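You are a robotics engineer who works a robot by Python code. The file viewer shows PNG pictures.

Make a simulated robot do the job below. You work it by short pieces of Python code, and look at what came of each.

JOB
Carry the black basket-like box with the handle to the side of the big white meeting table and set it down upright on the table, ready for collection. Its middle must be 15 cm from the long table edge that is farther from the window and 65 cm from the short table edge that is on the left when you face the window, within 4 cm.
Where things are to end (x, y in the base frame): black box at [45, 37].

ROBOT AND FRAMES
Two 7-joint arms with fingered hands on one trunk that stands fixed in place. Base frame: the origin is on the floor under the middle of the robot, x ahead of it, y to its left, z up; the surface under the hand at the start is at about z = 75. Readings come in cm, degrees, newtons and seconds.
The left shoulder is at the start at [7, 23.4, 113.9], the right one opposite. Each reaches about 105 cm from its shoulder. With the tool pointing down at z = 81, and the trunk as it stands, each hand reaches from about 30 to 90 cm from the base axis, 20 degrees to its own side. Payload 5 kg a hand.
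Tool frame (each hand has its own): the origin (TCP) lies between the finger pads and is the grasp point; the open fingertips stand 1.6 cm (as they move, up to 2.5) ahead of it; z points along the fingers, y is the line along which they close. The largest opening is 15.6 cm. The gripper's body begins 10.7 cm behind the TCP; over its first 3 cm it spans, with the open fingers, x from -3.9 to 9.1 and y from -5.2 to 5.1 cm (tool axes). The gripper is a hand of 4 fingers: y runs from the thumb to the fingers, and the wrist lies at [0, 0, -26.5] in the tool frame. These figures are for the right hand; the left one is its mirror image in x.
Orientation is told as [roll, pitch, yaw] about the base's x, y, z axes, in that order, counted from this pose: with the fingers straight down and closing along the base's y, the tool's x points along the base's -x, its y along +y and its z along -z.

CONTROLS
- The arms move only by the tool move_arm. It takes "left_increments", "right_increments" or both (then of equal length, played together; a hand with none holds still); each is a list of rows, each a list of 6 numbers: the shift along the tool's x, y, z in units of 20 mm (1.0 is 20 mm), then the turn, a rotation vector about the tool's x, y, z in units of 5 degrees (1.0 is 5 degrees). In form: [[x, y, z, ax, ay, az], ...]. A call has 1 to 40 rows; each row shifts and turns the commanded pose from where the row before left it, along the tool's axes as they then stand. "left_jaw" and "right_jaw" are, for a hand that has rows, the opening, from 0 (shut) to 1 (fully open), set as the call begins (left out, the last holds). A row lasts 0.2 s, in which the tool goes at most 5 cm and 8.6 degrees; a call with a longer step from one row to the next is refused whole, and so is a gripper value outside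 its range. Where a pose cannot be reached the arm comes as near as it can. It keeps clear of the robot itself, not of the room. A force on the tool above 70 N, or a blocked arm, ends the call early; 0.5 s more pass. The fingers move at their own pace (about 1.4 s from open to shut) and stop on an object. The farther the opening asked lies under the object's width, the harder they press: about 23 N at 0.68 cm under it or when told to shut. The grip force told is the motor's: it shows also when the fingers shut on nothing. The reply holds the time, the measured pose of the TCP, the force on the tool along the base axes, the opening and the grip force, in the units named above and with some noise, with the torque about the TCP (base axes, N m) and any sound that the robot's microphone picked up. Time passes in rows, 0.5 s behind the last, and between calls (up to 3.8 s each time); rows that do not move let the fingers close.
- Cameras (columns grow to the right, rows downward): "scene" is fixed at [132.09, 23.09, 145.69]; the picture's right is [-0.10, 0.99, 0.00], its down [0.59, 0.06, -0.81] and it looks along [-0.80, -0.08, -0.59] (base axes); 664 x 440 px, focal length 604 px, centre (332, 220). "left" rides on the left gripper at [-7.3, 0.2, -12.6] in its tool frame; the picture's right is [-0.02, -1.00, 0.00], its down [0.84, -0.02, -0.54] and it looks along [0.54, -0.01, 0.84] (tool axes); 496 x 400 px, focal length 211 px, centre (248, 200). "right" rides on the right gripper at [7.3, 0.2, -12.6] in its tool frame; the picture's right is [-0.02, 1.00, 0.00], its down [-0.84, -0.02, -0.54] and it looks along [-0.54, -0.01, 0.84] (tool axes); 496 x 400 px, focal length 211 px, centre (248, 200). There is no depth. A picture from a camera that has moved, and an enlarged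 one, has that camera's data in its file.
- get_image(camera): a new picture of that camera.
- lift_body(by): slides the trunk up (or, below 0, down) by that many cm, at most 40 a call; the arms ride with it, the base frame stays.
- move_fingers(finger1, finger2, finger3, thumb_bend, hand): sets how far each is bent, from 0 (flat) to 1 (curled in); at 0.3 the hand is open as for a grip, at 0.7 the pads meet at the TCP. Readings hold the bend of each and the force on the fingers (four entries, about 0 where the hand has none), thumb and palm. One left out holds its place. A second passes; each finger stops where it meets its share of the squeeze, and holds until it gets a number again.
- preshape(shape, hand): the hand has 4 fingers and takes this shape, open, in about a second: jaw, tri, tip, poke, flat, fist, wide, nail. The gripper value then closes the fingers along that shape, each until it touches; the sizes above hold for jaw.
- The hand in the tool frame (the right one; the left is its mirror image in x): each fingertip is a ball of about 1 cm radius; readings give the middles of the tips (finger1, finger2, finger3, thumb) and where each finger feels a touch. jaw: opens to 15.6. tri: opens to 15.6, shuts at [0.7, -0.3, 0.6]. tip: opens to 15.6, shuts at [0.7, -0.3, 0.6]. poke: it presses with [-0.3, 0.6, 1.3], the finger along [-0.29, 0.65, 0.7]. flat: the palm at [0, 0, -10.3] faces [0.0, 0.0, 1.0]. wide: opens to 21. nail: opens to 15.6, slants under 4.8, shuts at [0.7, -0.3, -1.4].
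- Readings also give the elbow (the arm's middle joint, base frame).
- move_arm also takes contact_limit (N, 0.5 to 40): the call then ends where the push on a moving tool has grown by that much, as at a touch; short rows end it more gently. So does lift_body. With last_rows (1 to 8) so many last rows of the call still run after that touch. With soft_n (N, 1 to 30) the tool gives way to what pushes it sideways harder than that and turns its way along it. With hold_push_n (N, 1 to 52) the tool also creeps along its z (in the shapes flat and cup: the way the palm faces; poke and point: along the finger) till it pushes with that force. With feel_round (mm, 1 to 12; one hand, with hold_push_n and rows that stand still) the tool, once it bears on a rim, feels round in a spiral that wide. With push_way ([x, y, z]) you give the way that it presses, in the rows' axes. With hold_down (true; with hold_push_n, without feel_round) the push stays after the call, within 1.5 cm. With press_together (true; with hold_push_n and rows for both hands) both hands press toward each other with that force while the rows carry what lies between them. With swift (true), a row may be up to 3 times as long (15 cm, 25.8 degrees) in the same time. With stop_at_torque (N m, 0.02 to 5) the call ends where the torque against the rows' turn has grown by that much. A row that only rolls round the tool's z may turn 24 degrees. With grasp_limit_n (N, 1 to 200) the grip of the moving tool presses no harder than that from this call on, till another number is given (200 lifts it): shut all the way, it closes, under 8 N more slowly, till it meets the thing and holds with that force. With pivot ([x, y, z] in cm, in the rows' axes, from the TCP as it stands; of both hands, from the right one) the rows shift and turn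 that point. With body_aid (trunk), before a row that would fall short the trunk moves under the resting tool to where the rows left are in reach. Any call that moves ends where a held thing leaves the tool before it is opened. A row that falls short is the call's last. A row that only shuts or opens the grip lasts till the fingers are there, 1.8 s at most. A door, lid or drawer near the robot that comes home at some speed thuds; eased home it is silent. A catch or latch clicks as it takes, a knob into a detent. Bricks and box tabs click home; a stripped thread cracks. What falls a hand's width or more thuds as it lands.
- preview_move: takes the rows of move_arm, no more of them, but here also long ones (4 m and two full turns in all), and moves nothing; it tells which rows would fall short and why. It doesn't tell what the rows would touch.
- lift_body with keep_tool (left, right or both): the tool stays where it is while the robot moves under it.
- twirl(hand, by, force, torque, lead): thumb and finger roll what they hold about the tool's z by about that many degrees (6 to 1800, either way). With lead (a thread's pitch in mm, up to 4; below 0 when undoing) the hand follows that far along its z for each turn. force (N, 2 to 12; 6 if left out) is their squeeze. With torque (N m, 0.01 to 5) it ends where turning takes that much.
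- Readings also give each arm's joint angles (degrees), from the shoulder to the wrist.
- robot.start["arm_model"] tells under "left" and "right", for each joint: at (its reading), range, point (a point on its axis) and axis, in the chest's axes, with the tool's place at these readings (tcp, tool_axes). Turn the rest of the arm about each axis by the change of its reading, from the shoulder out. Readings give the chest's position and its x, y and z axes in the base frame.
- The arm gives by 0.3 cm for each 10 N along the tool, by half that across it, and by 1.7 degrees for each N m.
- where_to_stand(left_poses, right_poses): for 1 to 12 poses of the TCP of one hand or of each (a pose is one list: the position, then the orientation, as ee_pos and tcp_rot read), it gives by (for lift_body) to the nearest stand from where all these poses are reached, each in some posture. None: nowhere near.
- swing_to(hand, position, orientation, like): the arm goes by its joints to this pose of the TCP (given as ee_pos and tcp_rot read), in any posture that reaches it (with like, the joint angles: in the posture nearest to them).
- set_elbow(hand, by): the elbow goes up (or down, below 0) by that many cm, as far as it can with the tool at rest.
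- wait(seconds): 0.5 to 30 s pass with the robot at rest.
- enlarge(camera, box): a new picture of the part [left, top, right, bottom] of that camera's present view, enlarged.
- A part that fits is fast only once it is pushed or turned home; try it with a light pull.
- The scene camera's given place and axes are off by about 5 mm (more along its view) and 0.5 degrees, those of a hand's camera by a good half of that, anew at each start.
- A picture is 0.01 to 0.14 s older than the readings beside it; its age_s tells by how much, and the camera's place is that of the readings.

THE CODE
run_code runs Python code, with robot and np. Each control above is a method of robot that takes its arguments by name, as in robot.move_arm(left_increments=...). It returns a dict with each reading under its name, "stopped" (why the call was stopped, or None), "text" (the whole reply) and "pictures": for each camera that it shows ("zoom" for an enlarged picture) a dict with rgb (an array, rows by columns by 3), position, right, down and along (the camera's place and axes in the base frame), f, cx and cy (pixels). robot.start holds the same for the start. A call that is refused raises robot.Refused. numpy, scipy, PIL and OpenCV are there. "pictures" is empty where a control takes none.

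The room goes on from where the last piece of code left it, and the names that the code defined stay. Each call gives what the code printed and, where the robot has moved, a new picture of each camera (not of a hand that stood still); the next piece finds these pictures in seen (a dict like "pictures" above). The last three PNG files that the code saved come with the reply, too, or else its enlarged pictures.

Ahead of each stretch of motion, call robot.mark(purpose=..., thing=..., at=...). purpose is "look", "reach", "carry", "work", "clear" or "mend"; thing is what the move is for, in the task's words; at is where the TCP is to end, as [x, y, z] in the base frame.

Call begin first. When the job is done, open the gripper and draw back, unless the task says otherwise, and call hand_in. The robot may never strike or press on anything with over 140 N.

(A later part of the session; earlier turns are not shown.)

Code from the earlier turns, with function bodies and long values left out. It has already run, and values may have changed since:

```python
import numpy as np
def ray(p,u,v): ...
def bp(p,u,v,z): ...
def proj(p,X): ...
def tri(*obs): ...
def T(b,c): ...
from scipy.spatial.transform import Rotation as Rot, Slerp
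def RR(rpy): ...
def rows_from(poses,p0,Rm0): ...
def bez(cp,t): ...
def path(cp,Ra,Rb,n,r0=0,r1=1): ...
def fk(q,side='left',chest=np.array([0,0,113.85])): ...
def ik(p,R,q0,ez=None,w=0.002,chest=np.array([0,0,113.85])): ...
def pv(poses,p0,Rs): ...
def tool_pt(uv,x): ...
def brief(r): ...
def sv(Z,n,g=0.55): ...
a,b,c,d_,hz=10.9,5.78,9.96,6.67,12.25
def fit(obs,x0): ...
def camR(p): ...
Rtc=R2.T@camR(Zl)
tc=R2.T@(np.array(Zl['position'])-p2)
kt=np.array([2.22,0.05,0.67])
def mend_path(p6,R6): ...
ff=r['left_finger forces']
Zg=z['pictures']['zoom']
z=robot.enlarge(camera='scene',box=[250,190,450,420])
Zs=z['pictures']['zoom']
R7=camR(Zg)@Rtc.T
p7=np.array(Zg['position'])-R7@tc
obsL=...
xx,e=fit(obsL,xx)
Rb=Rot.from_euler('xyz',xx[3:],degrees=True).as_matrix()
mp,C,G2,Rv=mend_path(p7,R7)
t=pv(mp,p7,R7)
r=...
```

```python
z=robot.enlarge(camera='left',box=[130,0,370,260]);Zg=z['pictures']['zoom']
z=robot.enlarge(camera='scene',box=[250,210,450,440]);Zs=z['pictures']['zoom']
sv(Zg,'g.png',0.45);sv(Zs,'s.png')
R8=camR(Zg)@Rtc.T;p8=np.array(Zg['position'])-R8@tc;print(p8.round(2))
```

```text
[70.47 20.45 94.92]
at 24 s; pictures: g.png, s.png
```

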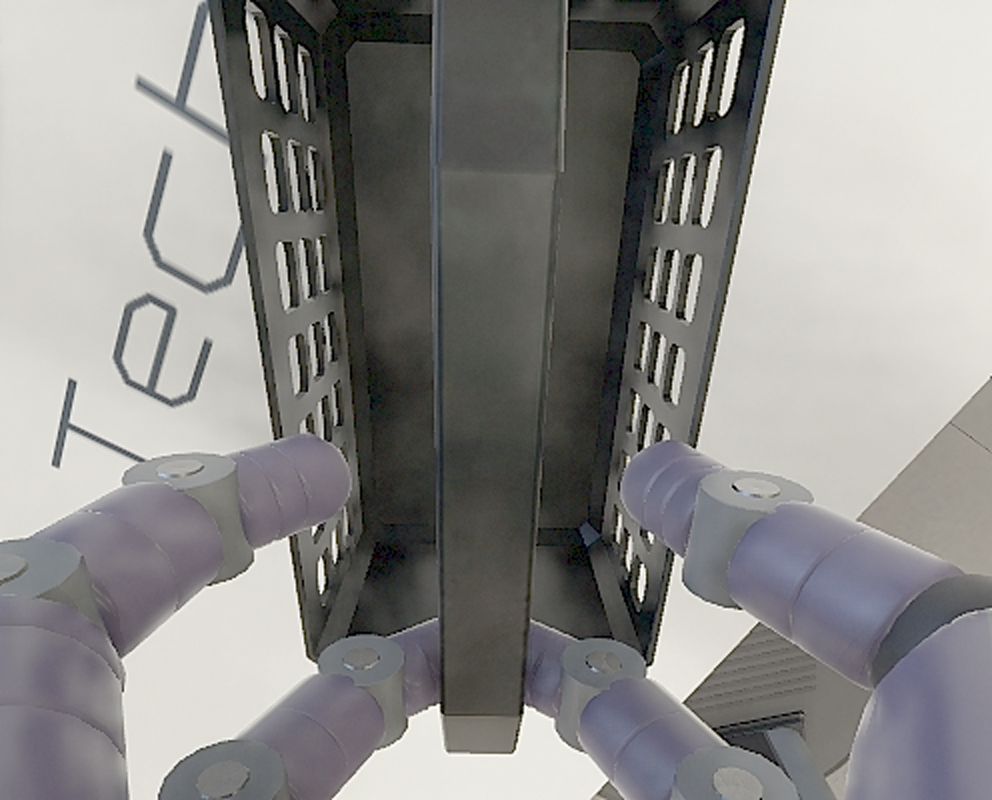

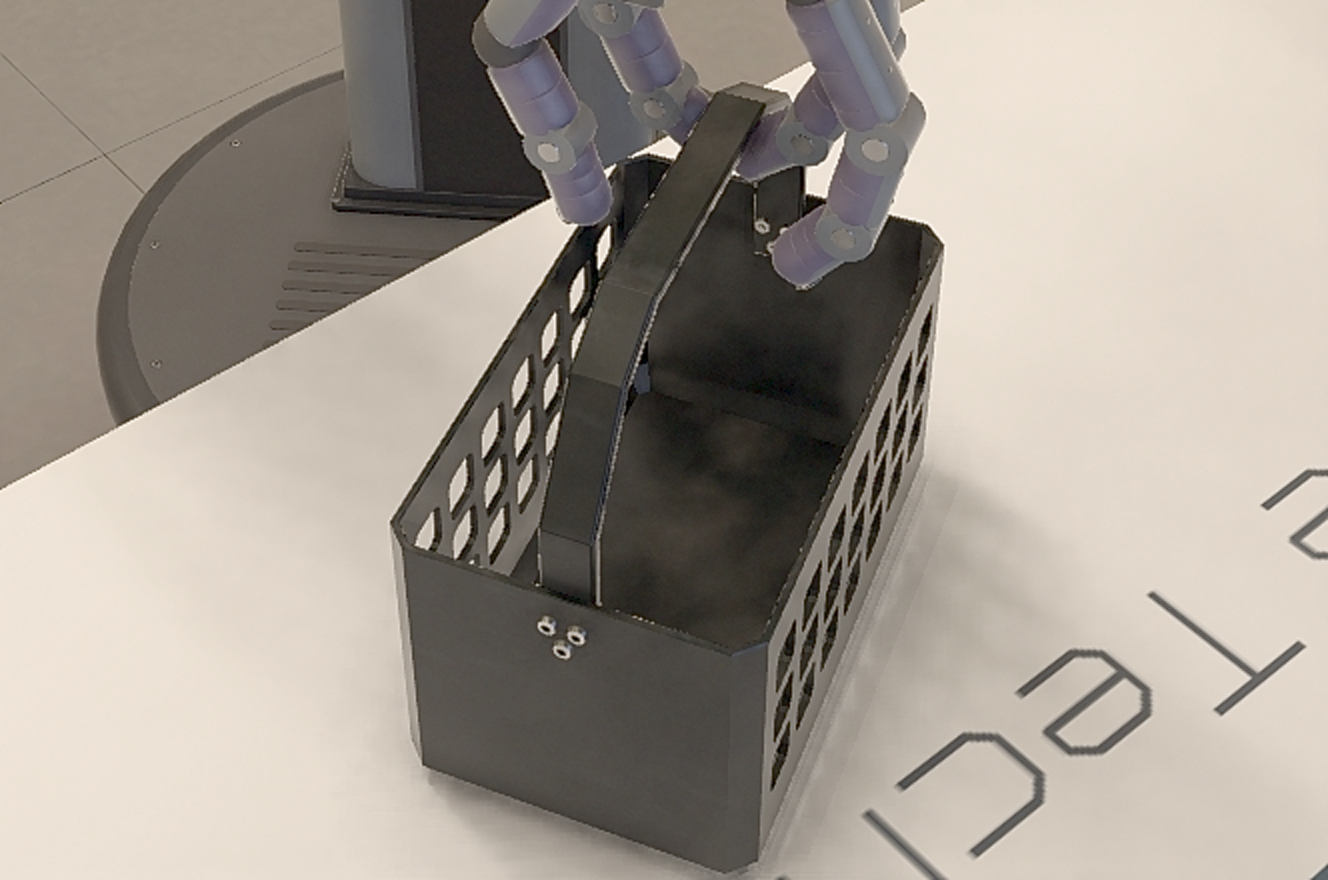

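```python
obsL=[(Zg,(440,171),(5.12,.88,21.2)),(Zg,(556,173),(5.12,-.88,21.2)),(Zg,(443,714),(-5.12,.88,21.2)),(Zg,(520,716),(-5.12,-.88,21.2)),(Zg,(447,751),(-7.9,.88,19.5)),(Zg,(514,753),(-7.9,-.88,19.5)),(Zg,(308,657),(-c,d_,hz)),(Zg,(653,664),(-c,-d_,hz))]
obsS=[(Zs,(391,520),(c,-d_,hz)),(Zs,(403,548),(a,-b,hz)),(Zs,(731,655),(a,b,hz)),(Zs,(768,643),(c,d_,hz)),(Zs,(943,246),(-c,d_,hz)),(Zs,(925,222),(-a,b,hz)),(Zs,(423,764),(a,-b,0)),(Zs,(725,873),(a,b,0)),(Zs,(758,860),(c,d_,0)),(Zs,(600,284),(5.12,-.88,21.2)),(Zs,(655,297),(5.12,.88,21.2)),(Zs,(717,92),(-5.12,-.88,21.2)),(Zs,(766,102),(-5.12,.88,21.2))]
for ob in (obsL,obsS,obsL+obsS):
    x8,e=fit(ob,np.array([70.5,20.5,75,0,0,-16.]));Rb8=Rot.from_euler('xyz',x8[3:],degrees=True).as_matrix()
    print(x8.round(2),round(e,2),'TCP in basket',(Rb8.T@(p8-x8[:3])).round(2),'ends z',[(x8[:3]+Rb8@np.array(m))[2].round(2) for m in [(a,0,0),(-a,0,0)]])
```

```text
[ 72.34  19.93  74.93  -0.17   1.5  -16.75] 0.11 TCP in basket [-2.46 -0.1  19.93] ends z [np.float64(74.65), np.float64(75.22)]
[ 71.75  20.14  74.69  -0.08   2.35 -16.89] 0.14 TCP in basket [-2.14 -0.11 20.15] ends z [np.float64(74.24), np.float64(75.14)]
[ 7.212e+01  2.010e+01  7.492e+01  6.000e-02  2.170e+00 -1.669e+01] 0.24 TCP in basket [-2.44 -0.12 19.92] ends z [np.float64(74.5), np.float64(75.33)]
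at 24 s; pictures: none, as the robot has not moved
```

```python
p8m=np.array(r['left_ee_pos']);R8m=RR(r['left_tcp_rot'])
G2=np.array([72.1,20.05,93.8]);Rv=RR([0,0,-16.7])
robot.mark(purpose='mend',thing='black box: hook all four fingers under its handle',at=[float(v) for v in G2])
w=[p8+[-0.3,0.1,-0.6],p8+[-0.3,0.1,-1.1],np.r_[p8[:2]+[0.5,-0.12],93.8],np.r_[G2[:2]+[-0.4,0.1],93.8],G2]
r=robot.move_arm(left_increments=rows_from([(q,Rv) for q in w],p8,R8)+[[0]*6]*2,left_jaw=0.0);brief(r)
z=robot.enlarge(camera='left',box=[130,0,370,260]);Zg=z['pictures']['zoom']
z=robot.enlarge(camera='scene',box=[250,210,450,440]);Zs=z['pictures']['zoom']
sv(Zg,'g.png',0.45);sv(Zs,'s.png')
```

```text
{'stopped': None, 'time': 26.2, 'left_ee_pos': [72.23, 20.17, 94.24], 'left_tcp_rot': [0.4, -0.1, -16.4], 'left_contact_force': [-0.1, -0.2, -0.9], 'left_mean force': [0.15, 0.02, -0.21], 'left_wrist_torque': [0.02, 0.02, 0.0], 'left_opening': 0.39, 'left_gripper_force': 0.1, 'left_shape': 'jaw', 'left_bend': [0.67, 0.7, 0.7, 0.69], 'left_finger forces': [0.1, 0.0, 0.0, 0.1, 0.0, 0.0], 'left_fingertips': [[-2.17, 1.41, 0.72], [2.2, 1.03, 0.61], [2.19, -0.83, 0.65], [-2.24, -1.22, 0.64]], 'left_joint angles': [84.4, 37.0, -70.6, 66.1, -101.1, 102.7, -79.4], 'left_elbow': [36.87, 42.17, 111.79]}
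['time: 26.2', "left joints allow a turn about the tool's z of: [90.0, -250.0]", 'trunk travel left (down, up): [-52.4, 41.6]', 'chest position: [0.06, 0.02, 113.81]']
at 26 s; pictures: scene, left, g.png, s.png
```

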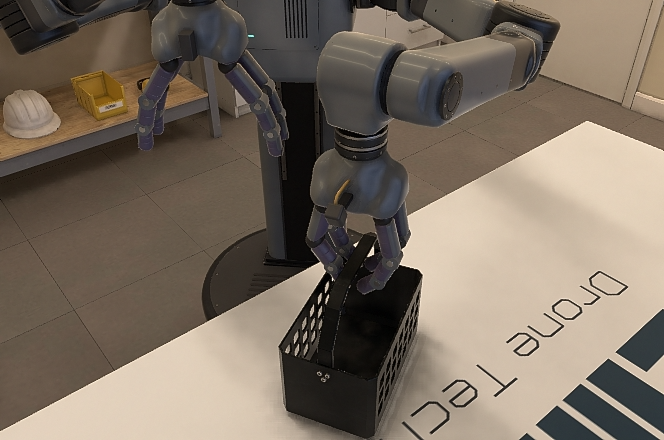

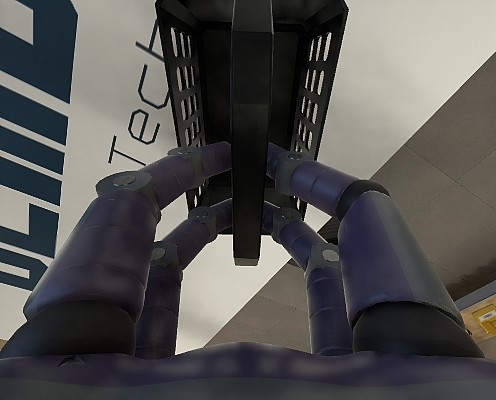

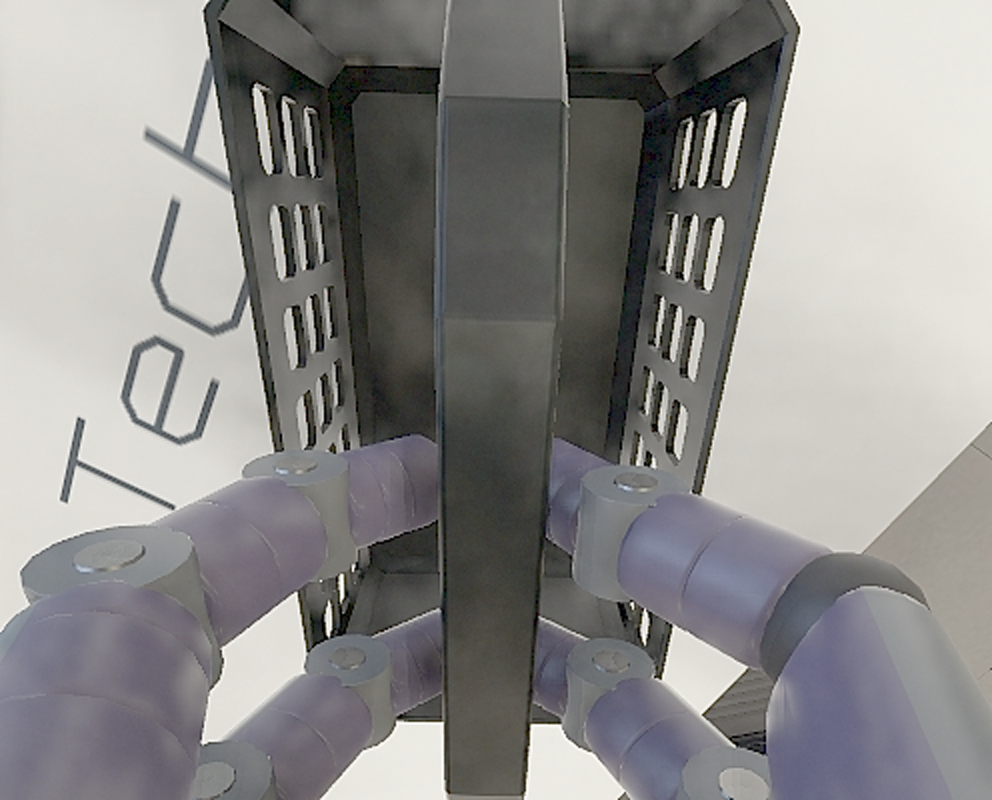

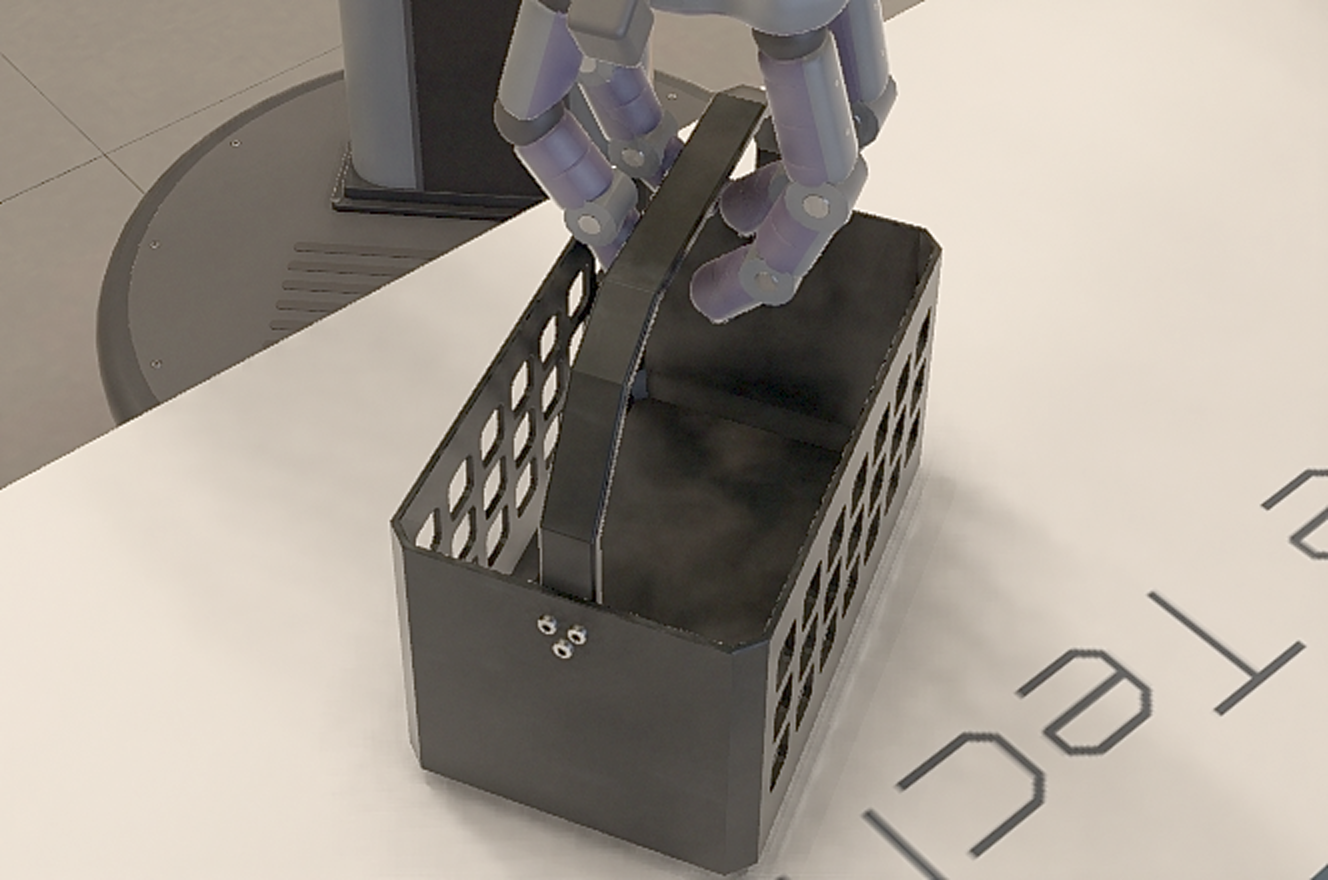

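```python
R9=camR(Zg)@Rtc.T;p9=np.array(Zg['position'])-R9@tc
obsL=[(Zg,(442,319),(5.12,.88,21.2)),(Zg,(555,321),(5.12,-.88,21.2)),(Zg,(449,794),(-5.12,.88,21.2)),(Zg,(525,795),(-5.12,-.88,21.2)),(Zg,(445,97),(7.9,.88,19.5)),(Zg,(562,100),(7.9,-.88,19.5)),(Zg,(204,10),(c,d_,hz)),(Zg,(800,27),(c,-d_,hz))]
x9,e=fit(obsL,np.array([72,20,75,0,0,-16.]));Rb9=Rot.from_euler('xyz',x9[3:],degrees=True).as_matrix();off=Rb9.T@(p9-x9[:3])
print(p9.round(2),x9.round(2),round(e,2),'TCP in basket',off.round(2))
Rp=RR([0,0,-44.6]);goal=np.array([45,37,94.2])+np.r_[(Rot.from_euler('z',-44.6,degrees=True).as_matrix()@off)[:2],0]
def arc(pa,pb,Ra,Rb_,h,n):
    out=[];sl=Slerp([0,1],Rot.from_matrix([Ra,Rb_]))
    ss=lambda u:(lambda v:v*v*(3-2*v))(np.clip(u,0,1))
    for i in range(1,n+1):
        u=i/n;w=ss((u-0.12)/0.72);zz=h*(ss(u/0.3)-ss((u-0.62)/0.38))
        out.append((pa+(pb-pa)*w+[0,0,zz],sl(w).as_matrix()))
    return out
carry=arc(p9,goal,R9,Rp,6.5,27)
t=pv(carry+path([goal,goal+[0,0,10]],Rp,Rp,4),p9,R9);print(t)
if abs(off[0])<1.0 and 'short' not in t:
    robot.mark(purpose='carry',thing='black box',at=[float(v) for v in goal.round(1)])
    r=robot.move_arm(left_increments=rows_from(carry,p9,R9)+[[0]*6]*2);brief(r)
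```

```text
[72.14 20.1  94.18] [ 7.282e+01  1.987e+01  7.504e+01 -1.000e-02 -2.300e-01 -1.631e+01] 0.15 TCP in basket [-0.65  0.03 19.15]
every row is in reach
{'stopped': None, 'time': 32.3, 'left_ee_pos': [44.61, 37.4, 94.11], 'left_tcp_rot': [-0.1, 0.0, -44.7], 'left_contact_force': [-0.6, 0.7, 0.1], 'left_mean force': [-0.03, -0.06, 0.16], 'left_wrist_torque': [-0.02, -0.01, 0.04], 'left_opening': 0.0, 'left_gripper_force': 22.6, 'left_shape': 'jaw', 'left_bend': [0.71, 0.71, 0.72, 0.72], 'left_finger forces': [0.0, 0.0, 0.1, 0.0, 0.0, 0.0], 'left_fingertips': [[-2.19, 0.66, 0.49], [2.16, 0.69, 0.44], [2.2, -0.48, 0.53], [-2.25, -0.62, 0.44]], 'left_joint angles': [77.6, 93.2, -68.8, 118.3, -85.1, 97.5, -109.2], 'left_elbow': [8.19, 58.64, 114.88]}
['time: 32.3', "left joints allow a turn about the tool's z of: [60.0, -280.0]", 'trunk travel left (down, up): [-52.4, 41.6]', 'chest position: [-0.02, 0.08, 113.78]']
at 32 s; pictures: scene, left
```

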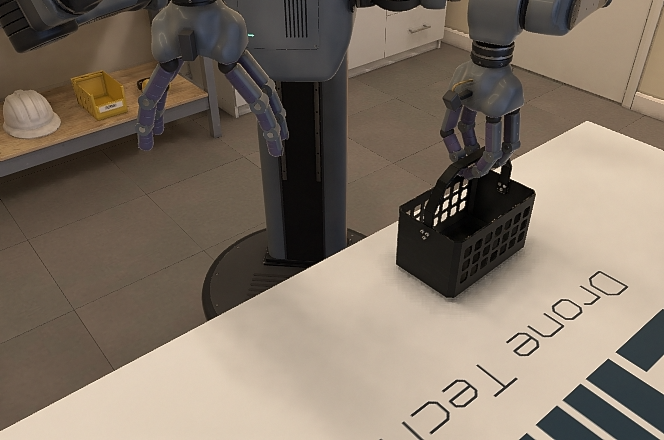

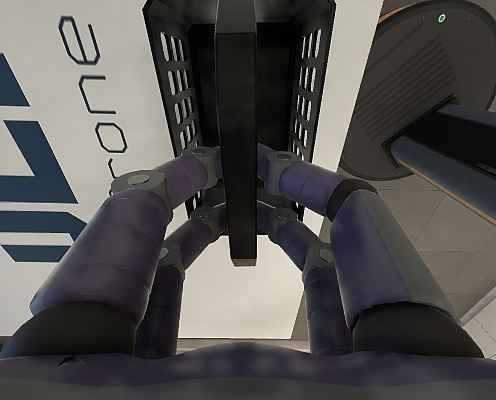

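```python
z=robot.enlarge(camera='left',box=[100,0,400,380]);Zg=z['pictures']['zoom']
z=robot.enlarge(camera='scene',box=[370,110,620,310]);Zs=z['pictures']['zoom']
sv(Zg,'g.png',0.5);sv(Zs,'s.png')
```

```text
at 32 s; pictures: g.png, s.png
```

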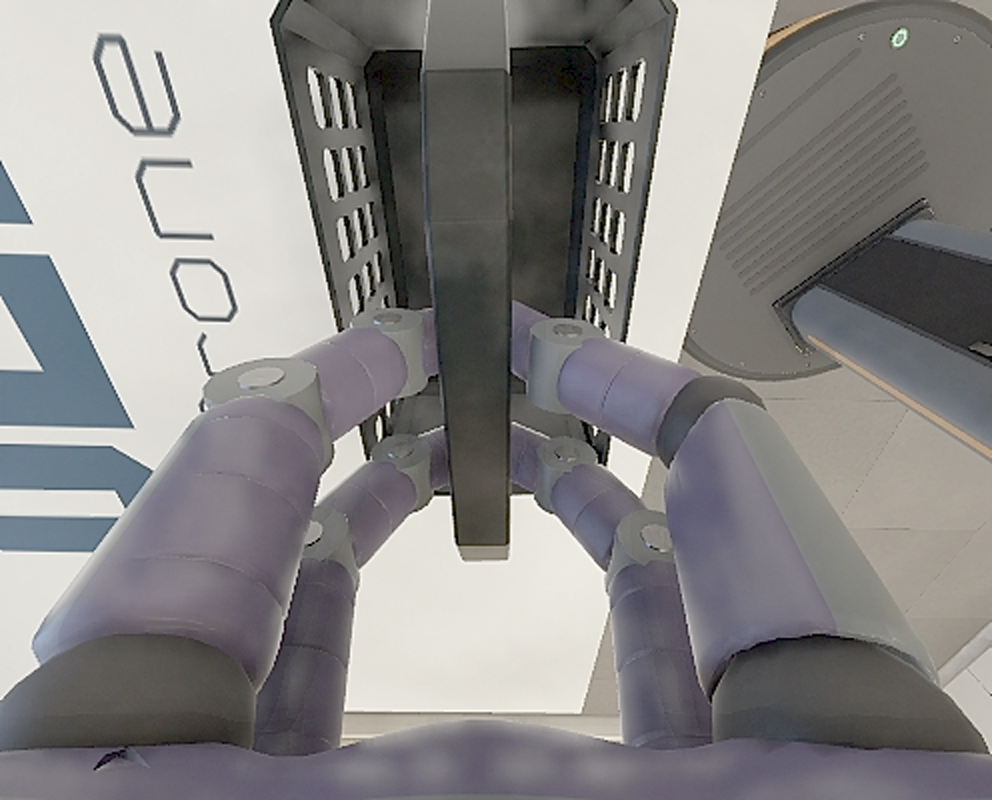

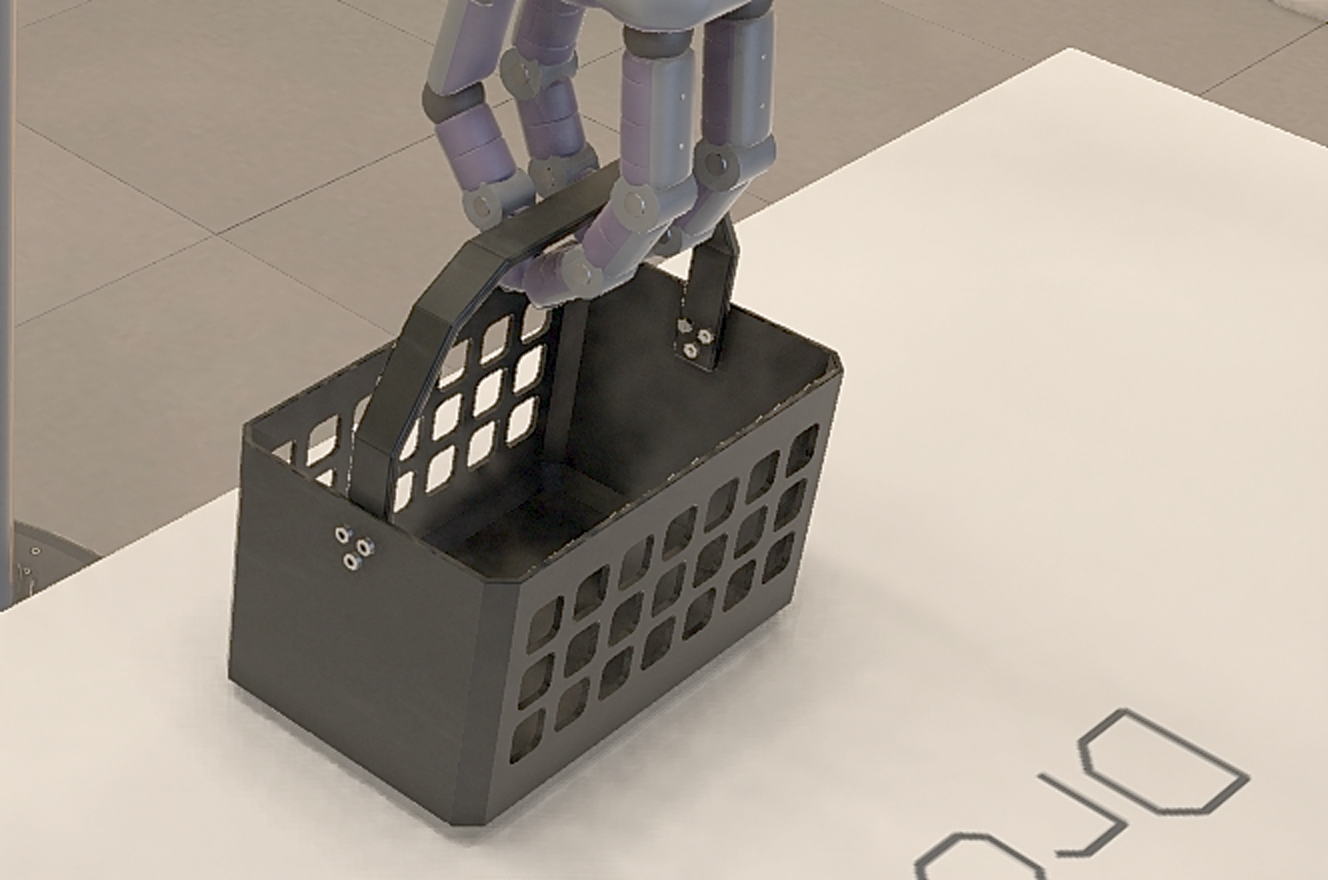

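```python
obsL=[(Zg,(431,220),(5.12,.88,21.2)),(Zg,(507,220),(5.12,-.88,21.2)),(Zg,(457,545),(-5.12,.88,21.2)),(Zg,(508,545),(-5.12,-.88,21.2)),(Zg,(425,70),(7.9,.88,19.5)),(Zg,(506,69),(7.9,-.88,19.5)),(Zg,(270,22),(c,d_,hz)),(Zg,(678,12),(c,-d_,hz))]
obsS=[(Zs,(244,424),(c,-d_,hz)),(Zs,(484,584),(a,b,hz)),(Zs,(521,582),(c,d_,hz)),(Zs,(843,369),(-c,d_,hz)),(Zs,(836,352),(-a,b,hz)),(Zs,(229,679),(a,-b,0)),(Zs,(451,825),(a,b,0)),(Zs,(486,824),(c,d_,0)),(Zs,(791,603),(-c,d_,0))]
res=[]
for nm,ob,Z,e0,cn in (('wrist',obsL,Zg,(778,0),(581,713)),('scene',obsS,Zs,(0,610),(1071,47))):
    xf,e=fit(ob,np.array([45,37,75,0,0,-44.]));A=bp(Z,e0[0]/2,e0[1]/2,xf[2])[:2];B=bp(Z,cn[0]/2,cn[1]/2,xf[2])[:2];d=(B-A)/np.linalg.norm(B-A);n=np.array([d[1],-d[0]])
    print(nm,xf.round(2),round(e,2),'corner',B.round(1),'long',((xf[:2]-A)@n).round(1),'short',((B-xf[:2])@d).round(1));res.append(xf)
if all(np.linalg.norm(v[:2]-[45,37])<1.8 for v in res):
    pA=np.array(r['left_ee_pos']);RA=RR(r['left_tcp_rot']);end=pA+[0,0,12]
    rows=[[0]*6]*2+rows_from(path([pA,end],RA,RA,7),pA,RA)
    t=robot.preview_move(left_increments=rows)['text'];print(t)
    if 'short' not in t:
        robot.mark(purpose='clear',thing='black box',at=[float(v) for v in end.round(1)])
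        r=robot.move_arm(left_increments=rows,left_jaw=0.7);brief(r)
```

```text
wrist [ 4.523e+01  3.735e+01  7.502e+01  2.000e-02  1.700e-01 -4.223e+01] 0.2 corner [-11.9  72.3] long 15.2 short 65.2
scene [ 43.55  37.73  74.63  -0.22   1.53 -42.84] 0.2 corner [-14.1  73.6] long 14.8 short 66.3
every row is in reach
left fingertips at the last pose, as now bent (base frame): [[46.7, 36.4, 105.4], [43.6, 39.5, 105.4], [42.7, 38.6, 105.4], [45.8, 35.5, 105.4]]
{'stopped': None, 'time': 36.3, 'left_ee_pos': [44.73, 37.49, 106.02], 'left_tcp_rot': [-0.1, 0.0, -44.6], 'left_contact_force': [0.2, -0.3, 1.1], 'left_wrist_torque': [-0.02, -0.02, -0.03], 'left_opening': 10.75, 'left_gripper_force': 0.1, 'left_shape': 'jaw', 'left_bend': [0.42, 0.42, 0.42, 0.43], 'left_finger forces': [0.1, 0.1, 0.1, 0.0, 0.0, 0.0], 'left_fingertips': [[-2.27, 6.5, 0.59], [2.22, 6.35, 0.59], [2.16, -6.39, 0.64], [-2.25, -6.4, 0.64]], 'left_joint angles': [83.9, 86.7, -58.5, 111.9, -80.2, 113.6, -107.5], 'left_elbow': [12.05, 58.26, 115.11]}
['time: 36.3', "left joints allow a turn about the tool's z of: [60.0, -280.0]", 'trunk travel left (down, up): [-52.4, 41.6]', 'chest position: [-0.03, 0.09, 113.78]']
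at 36 s; pictures: scene, left
```

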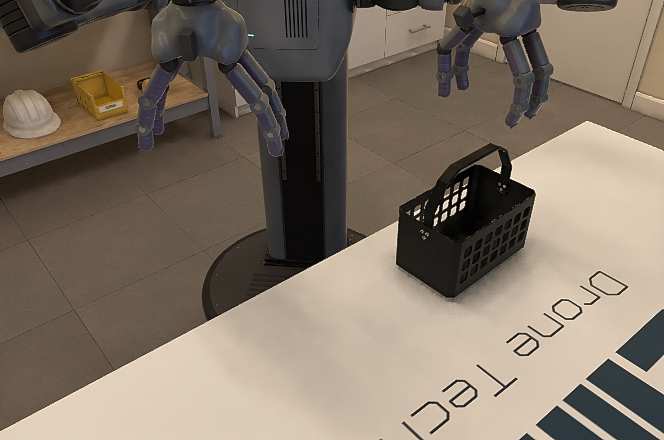

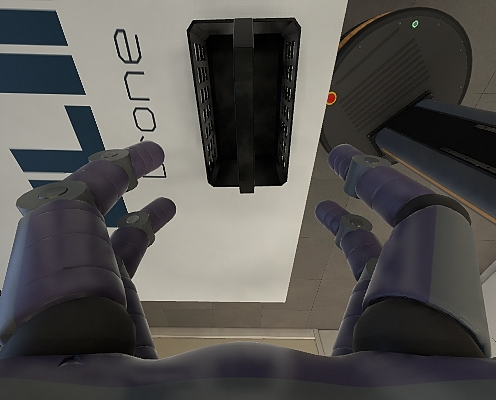

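Request:
hand_in()

```text
Handed in.
```

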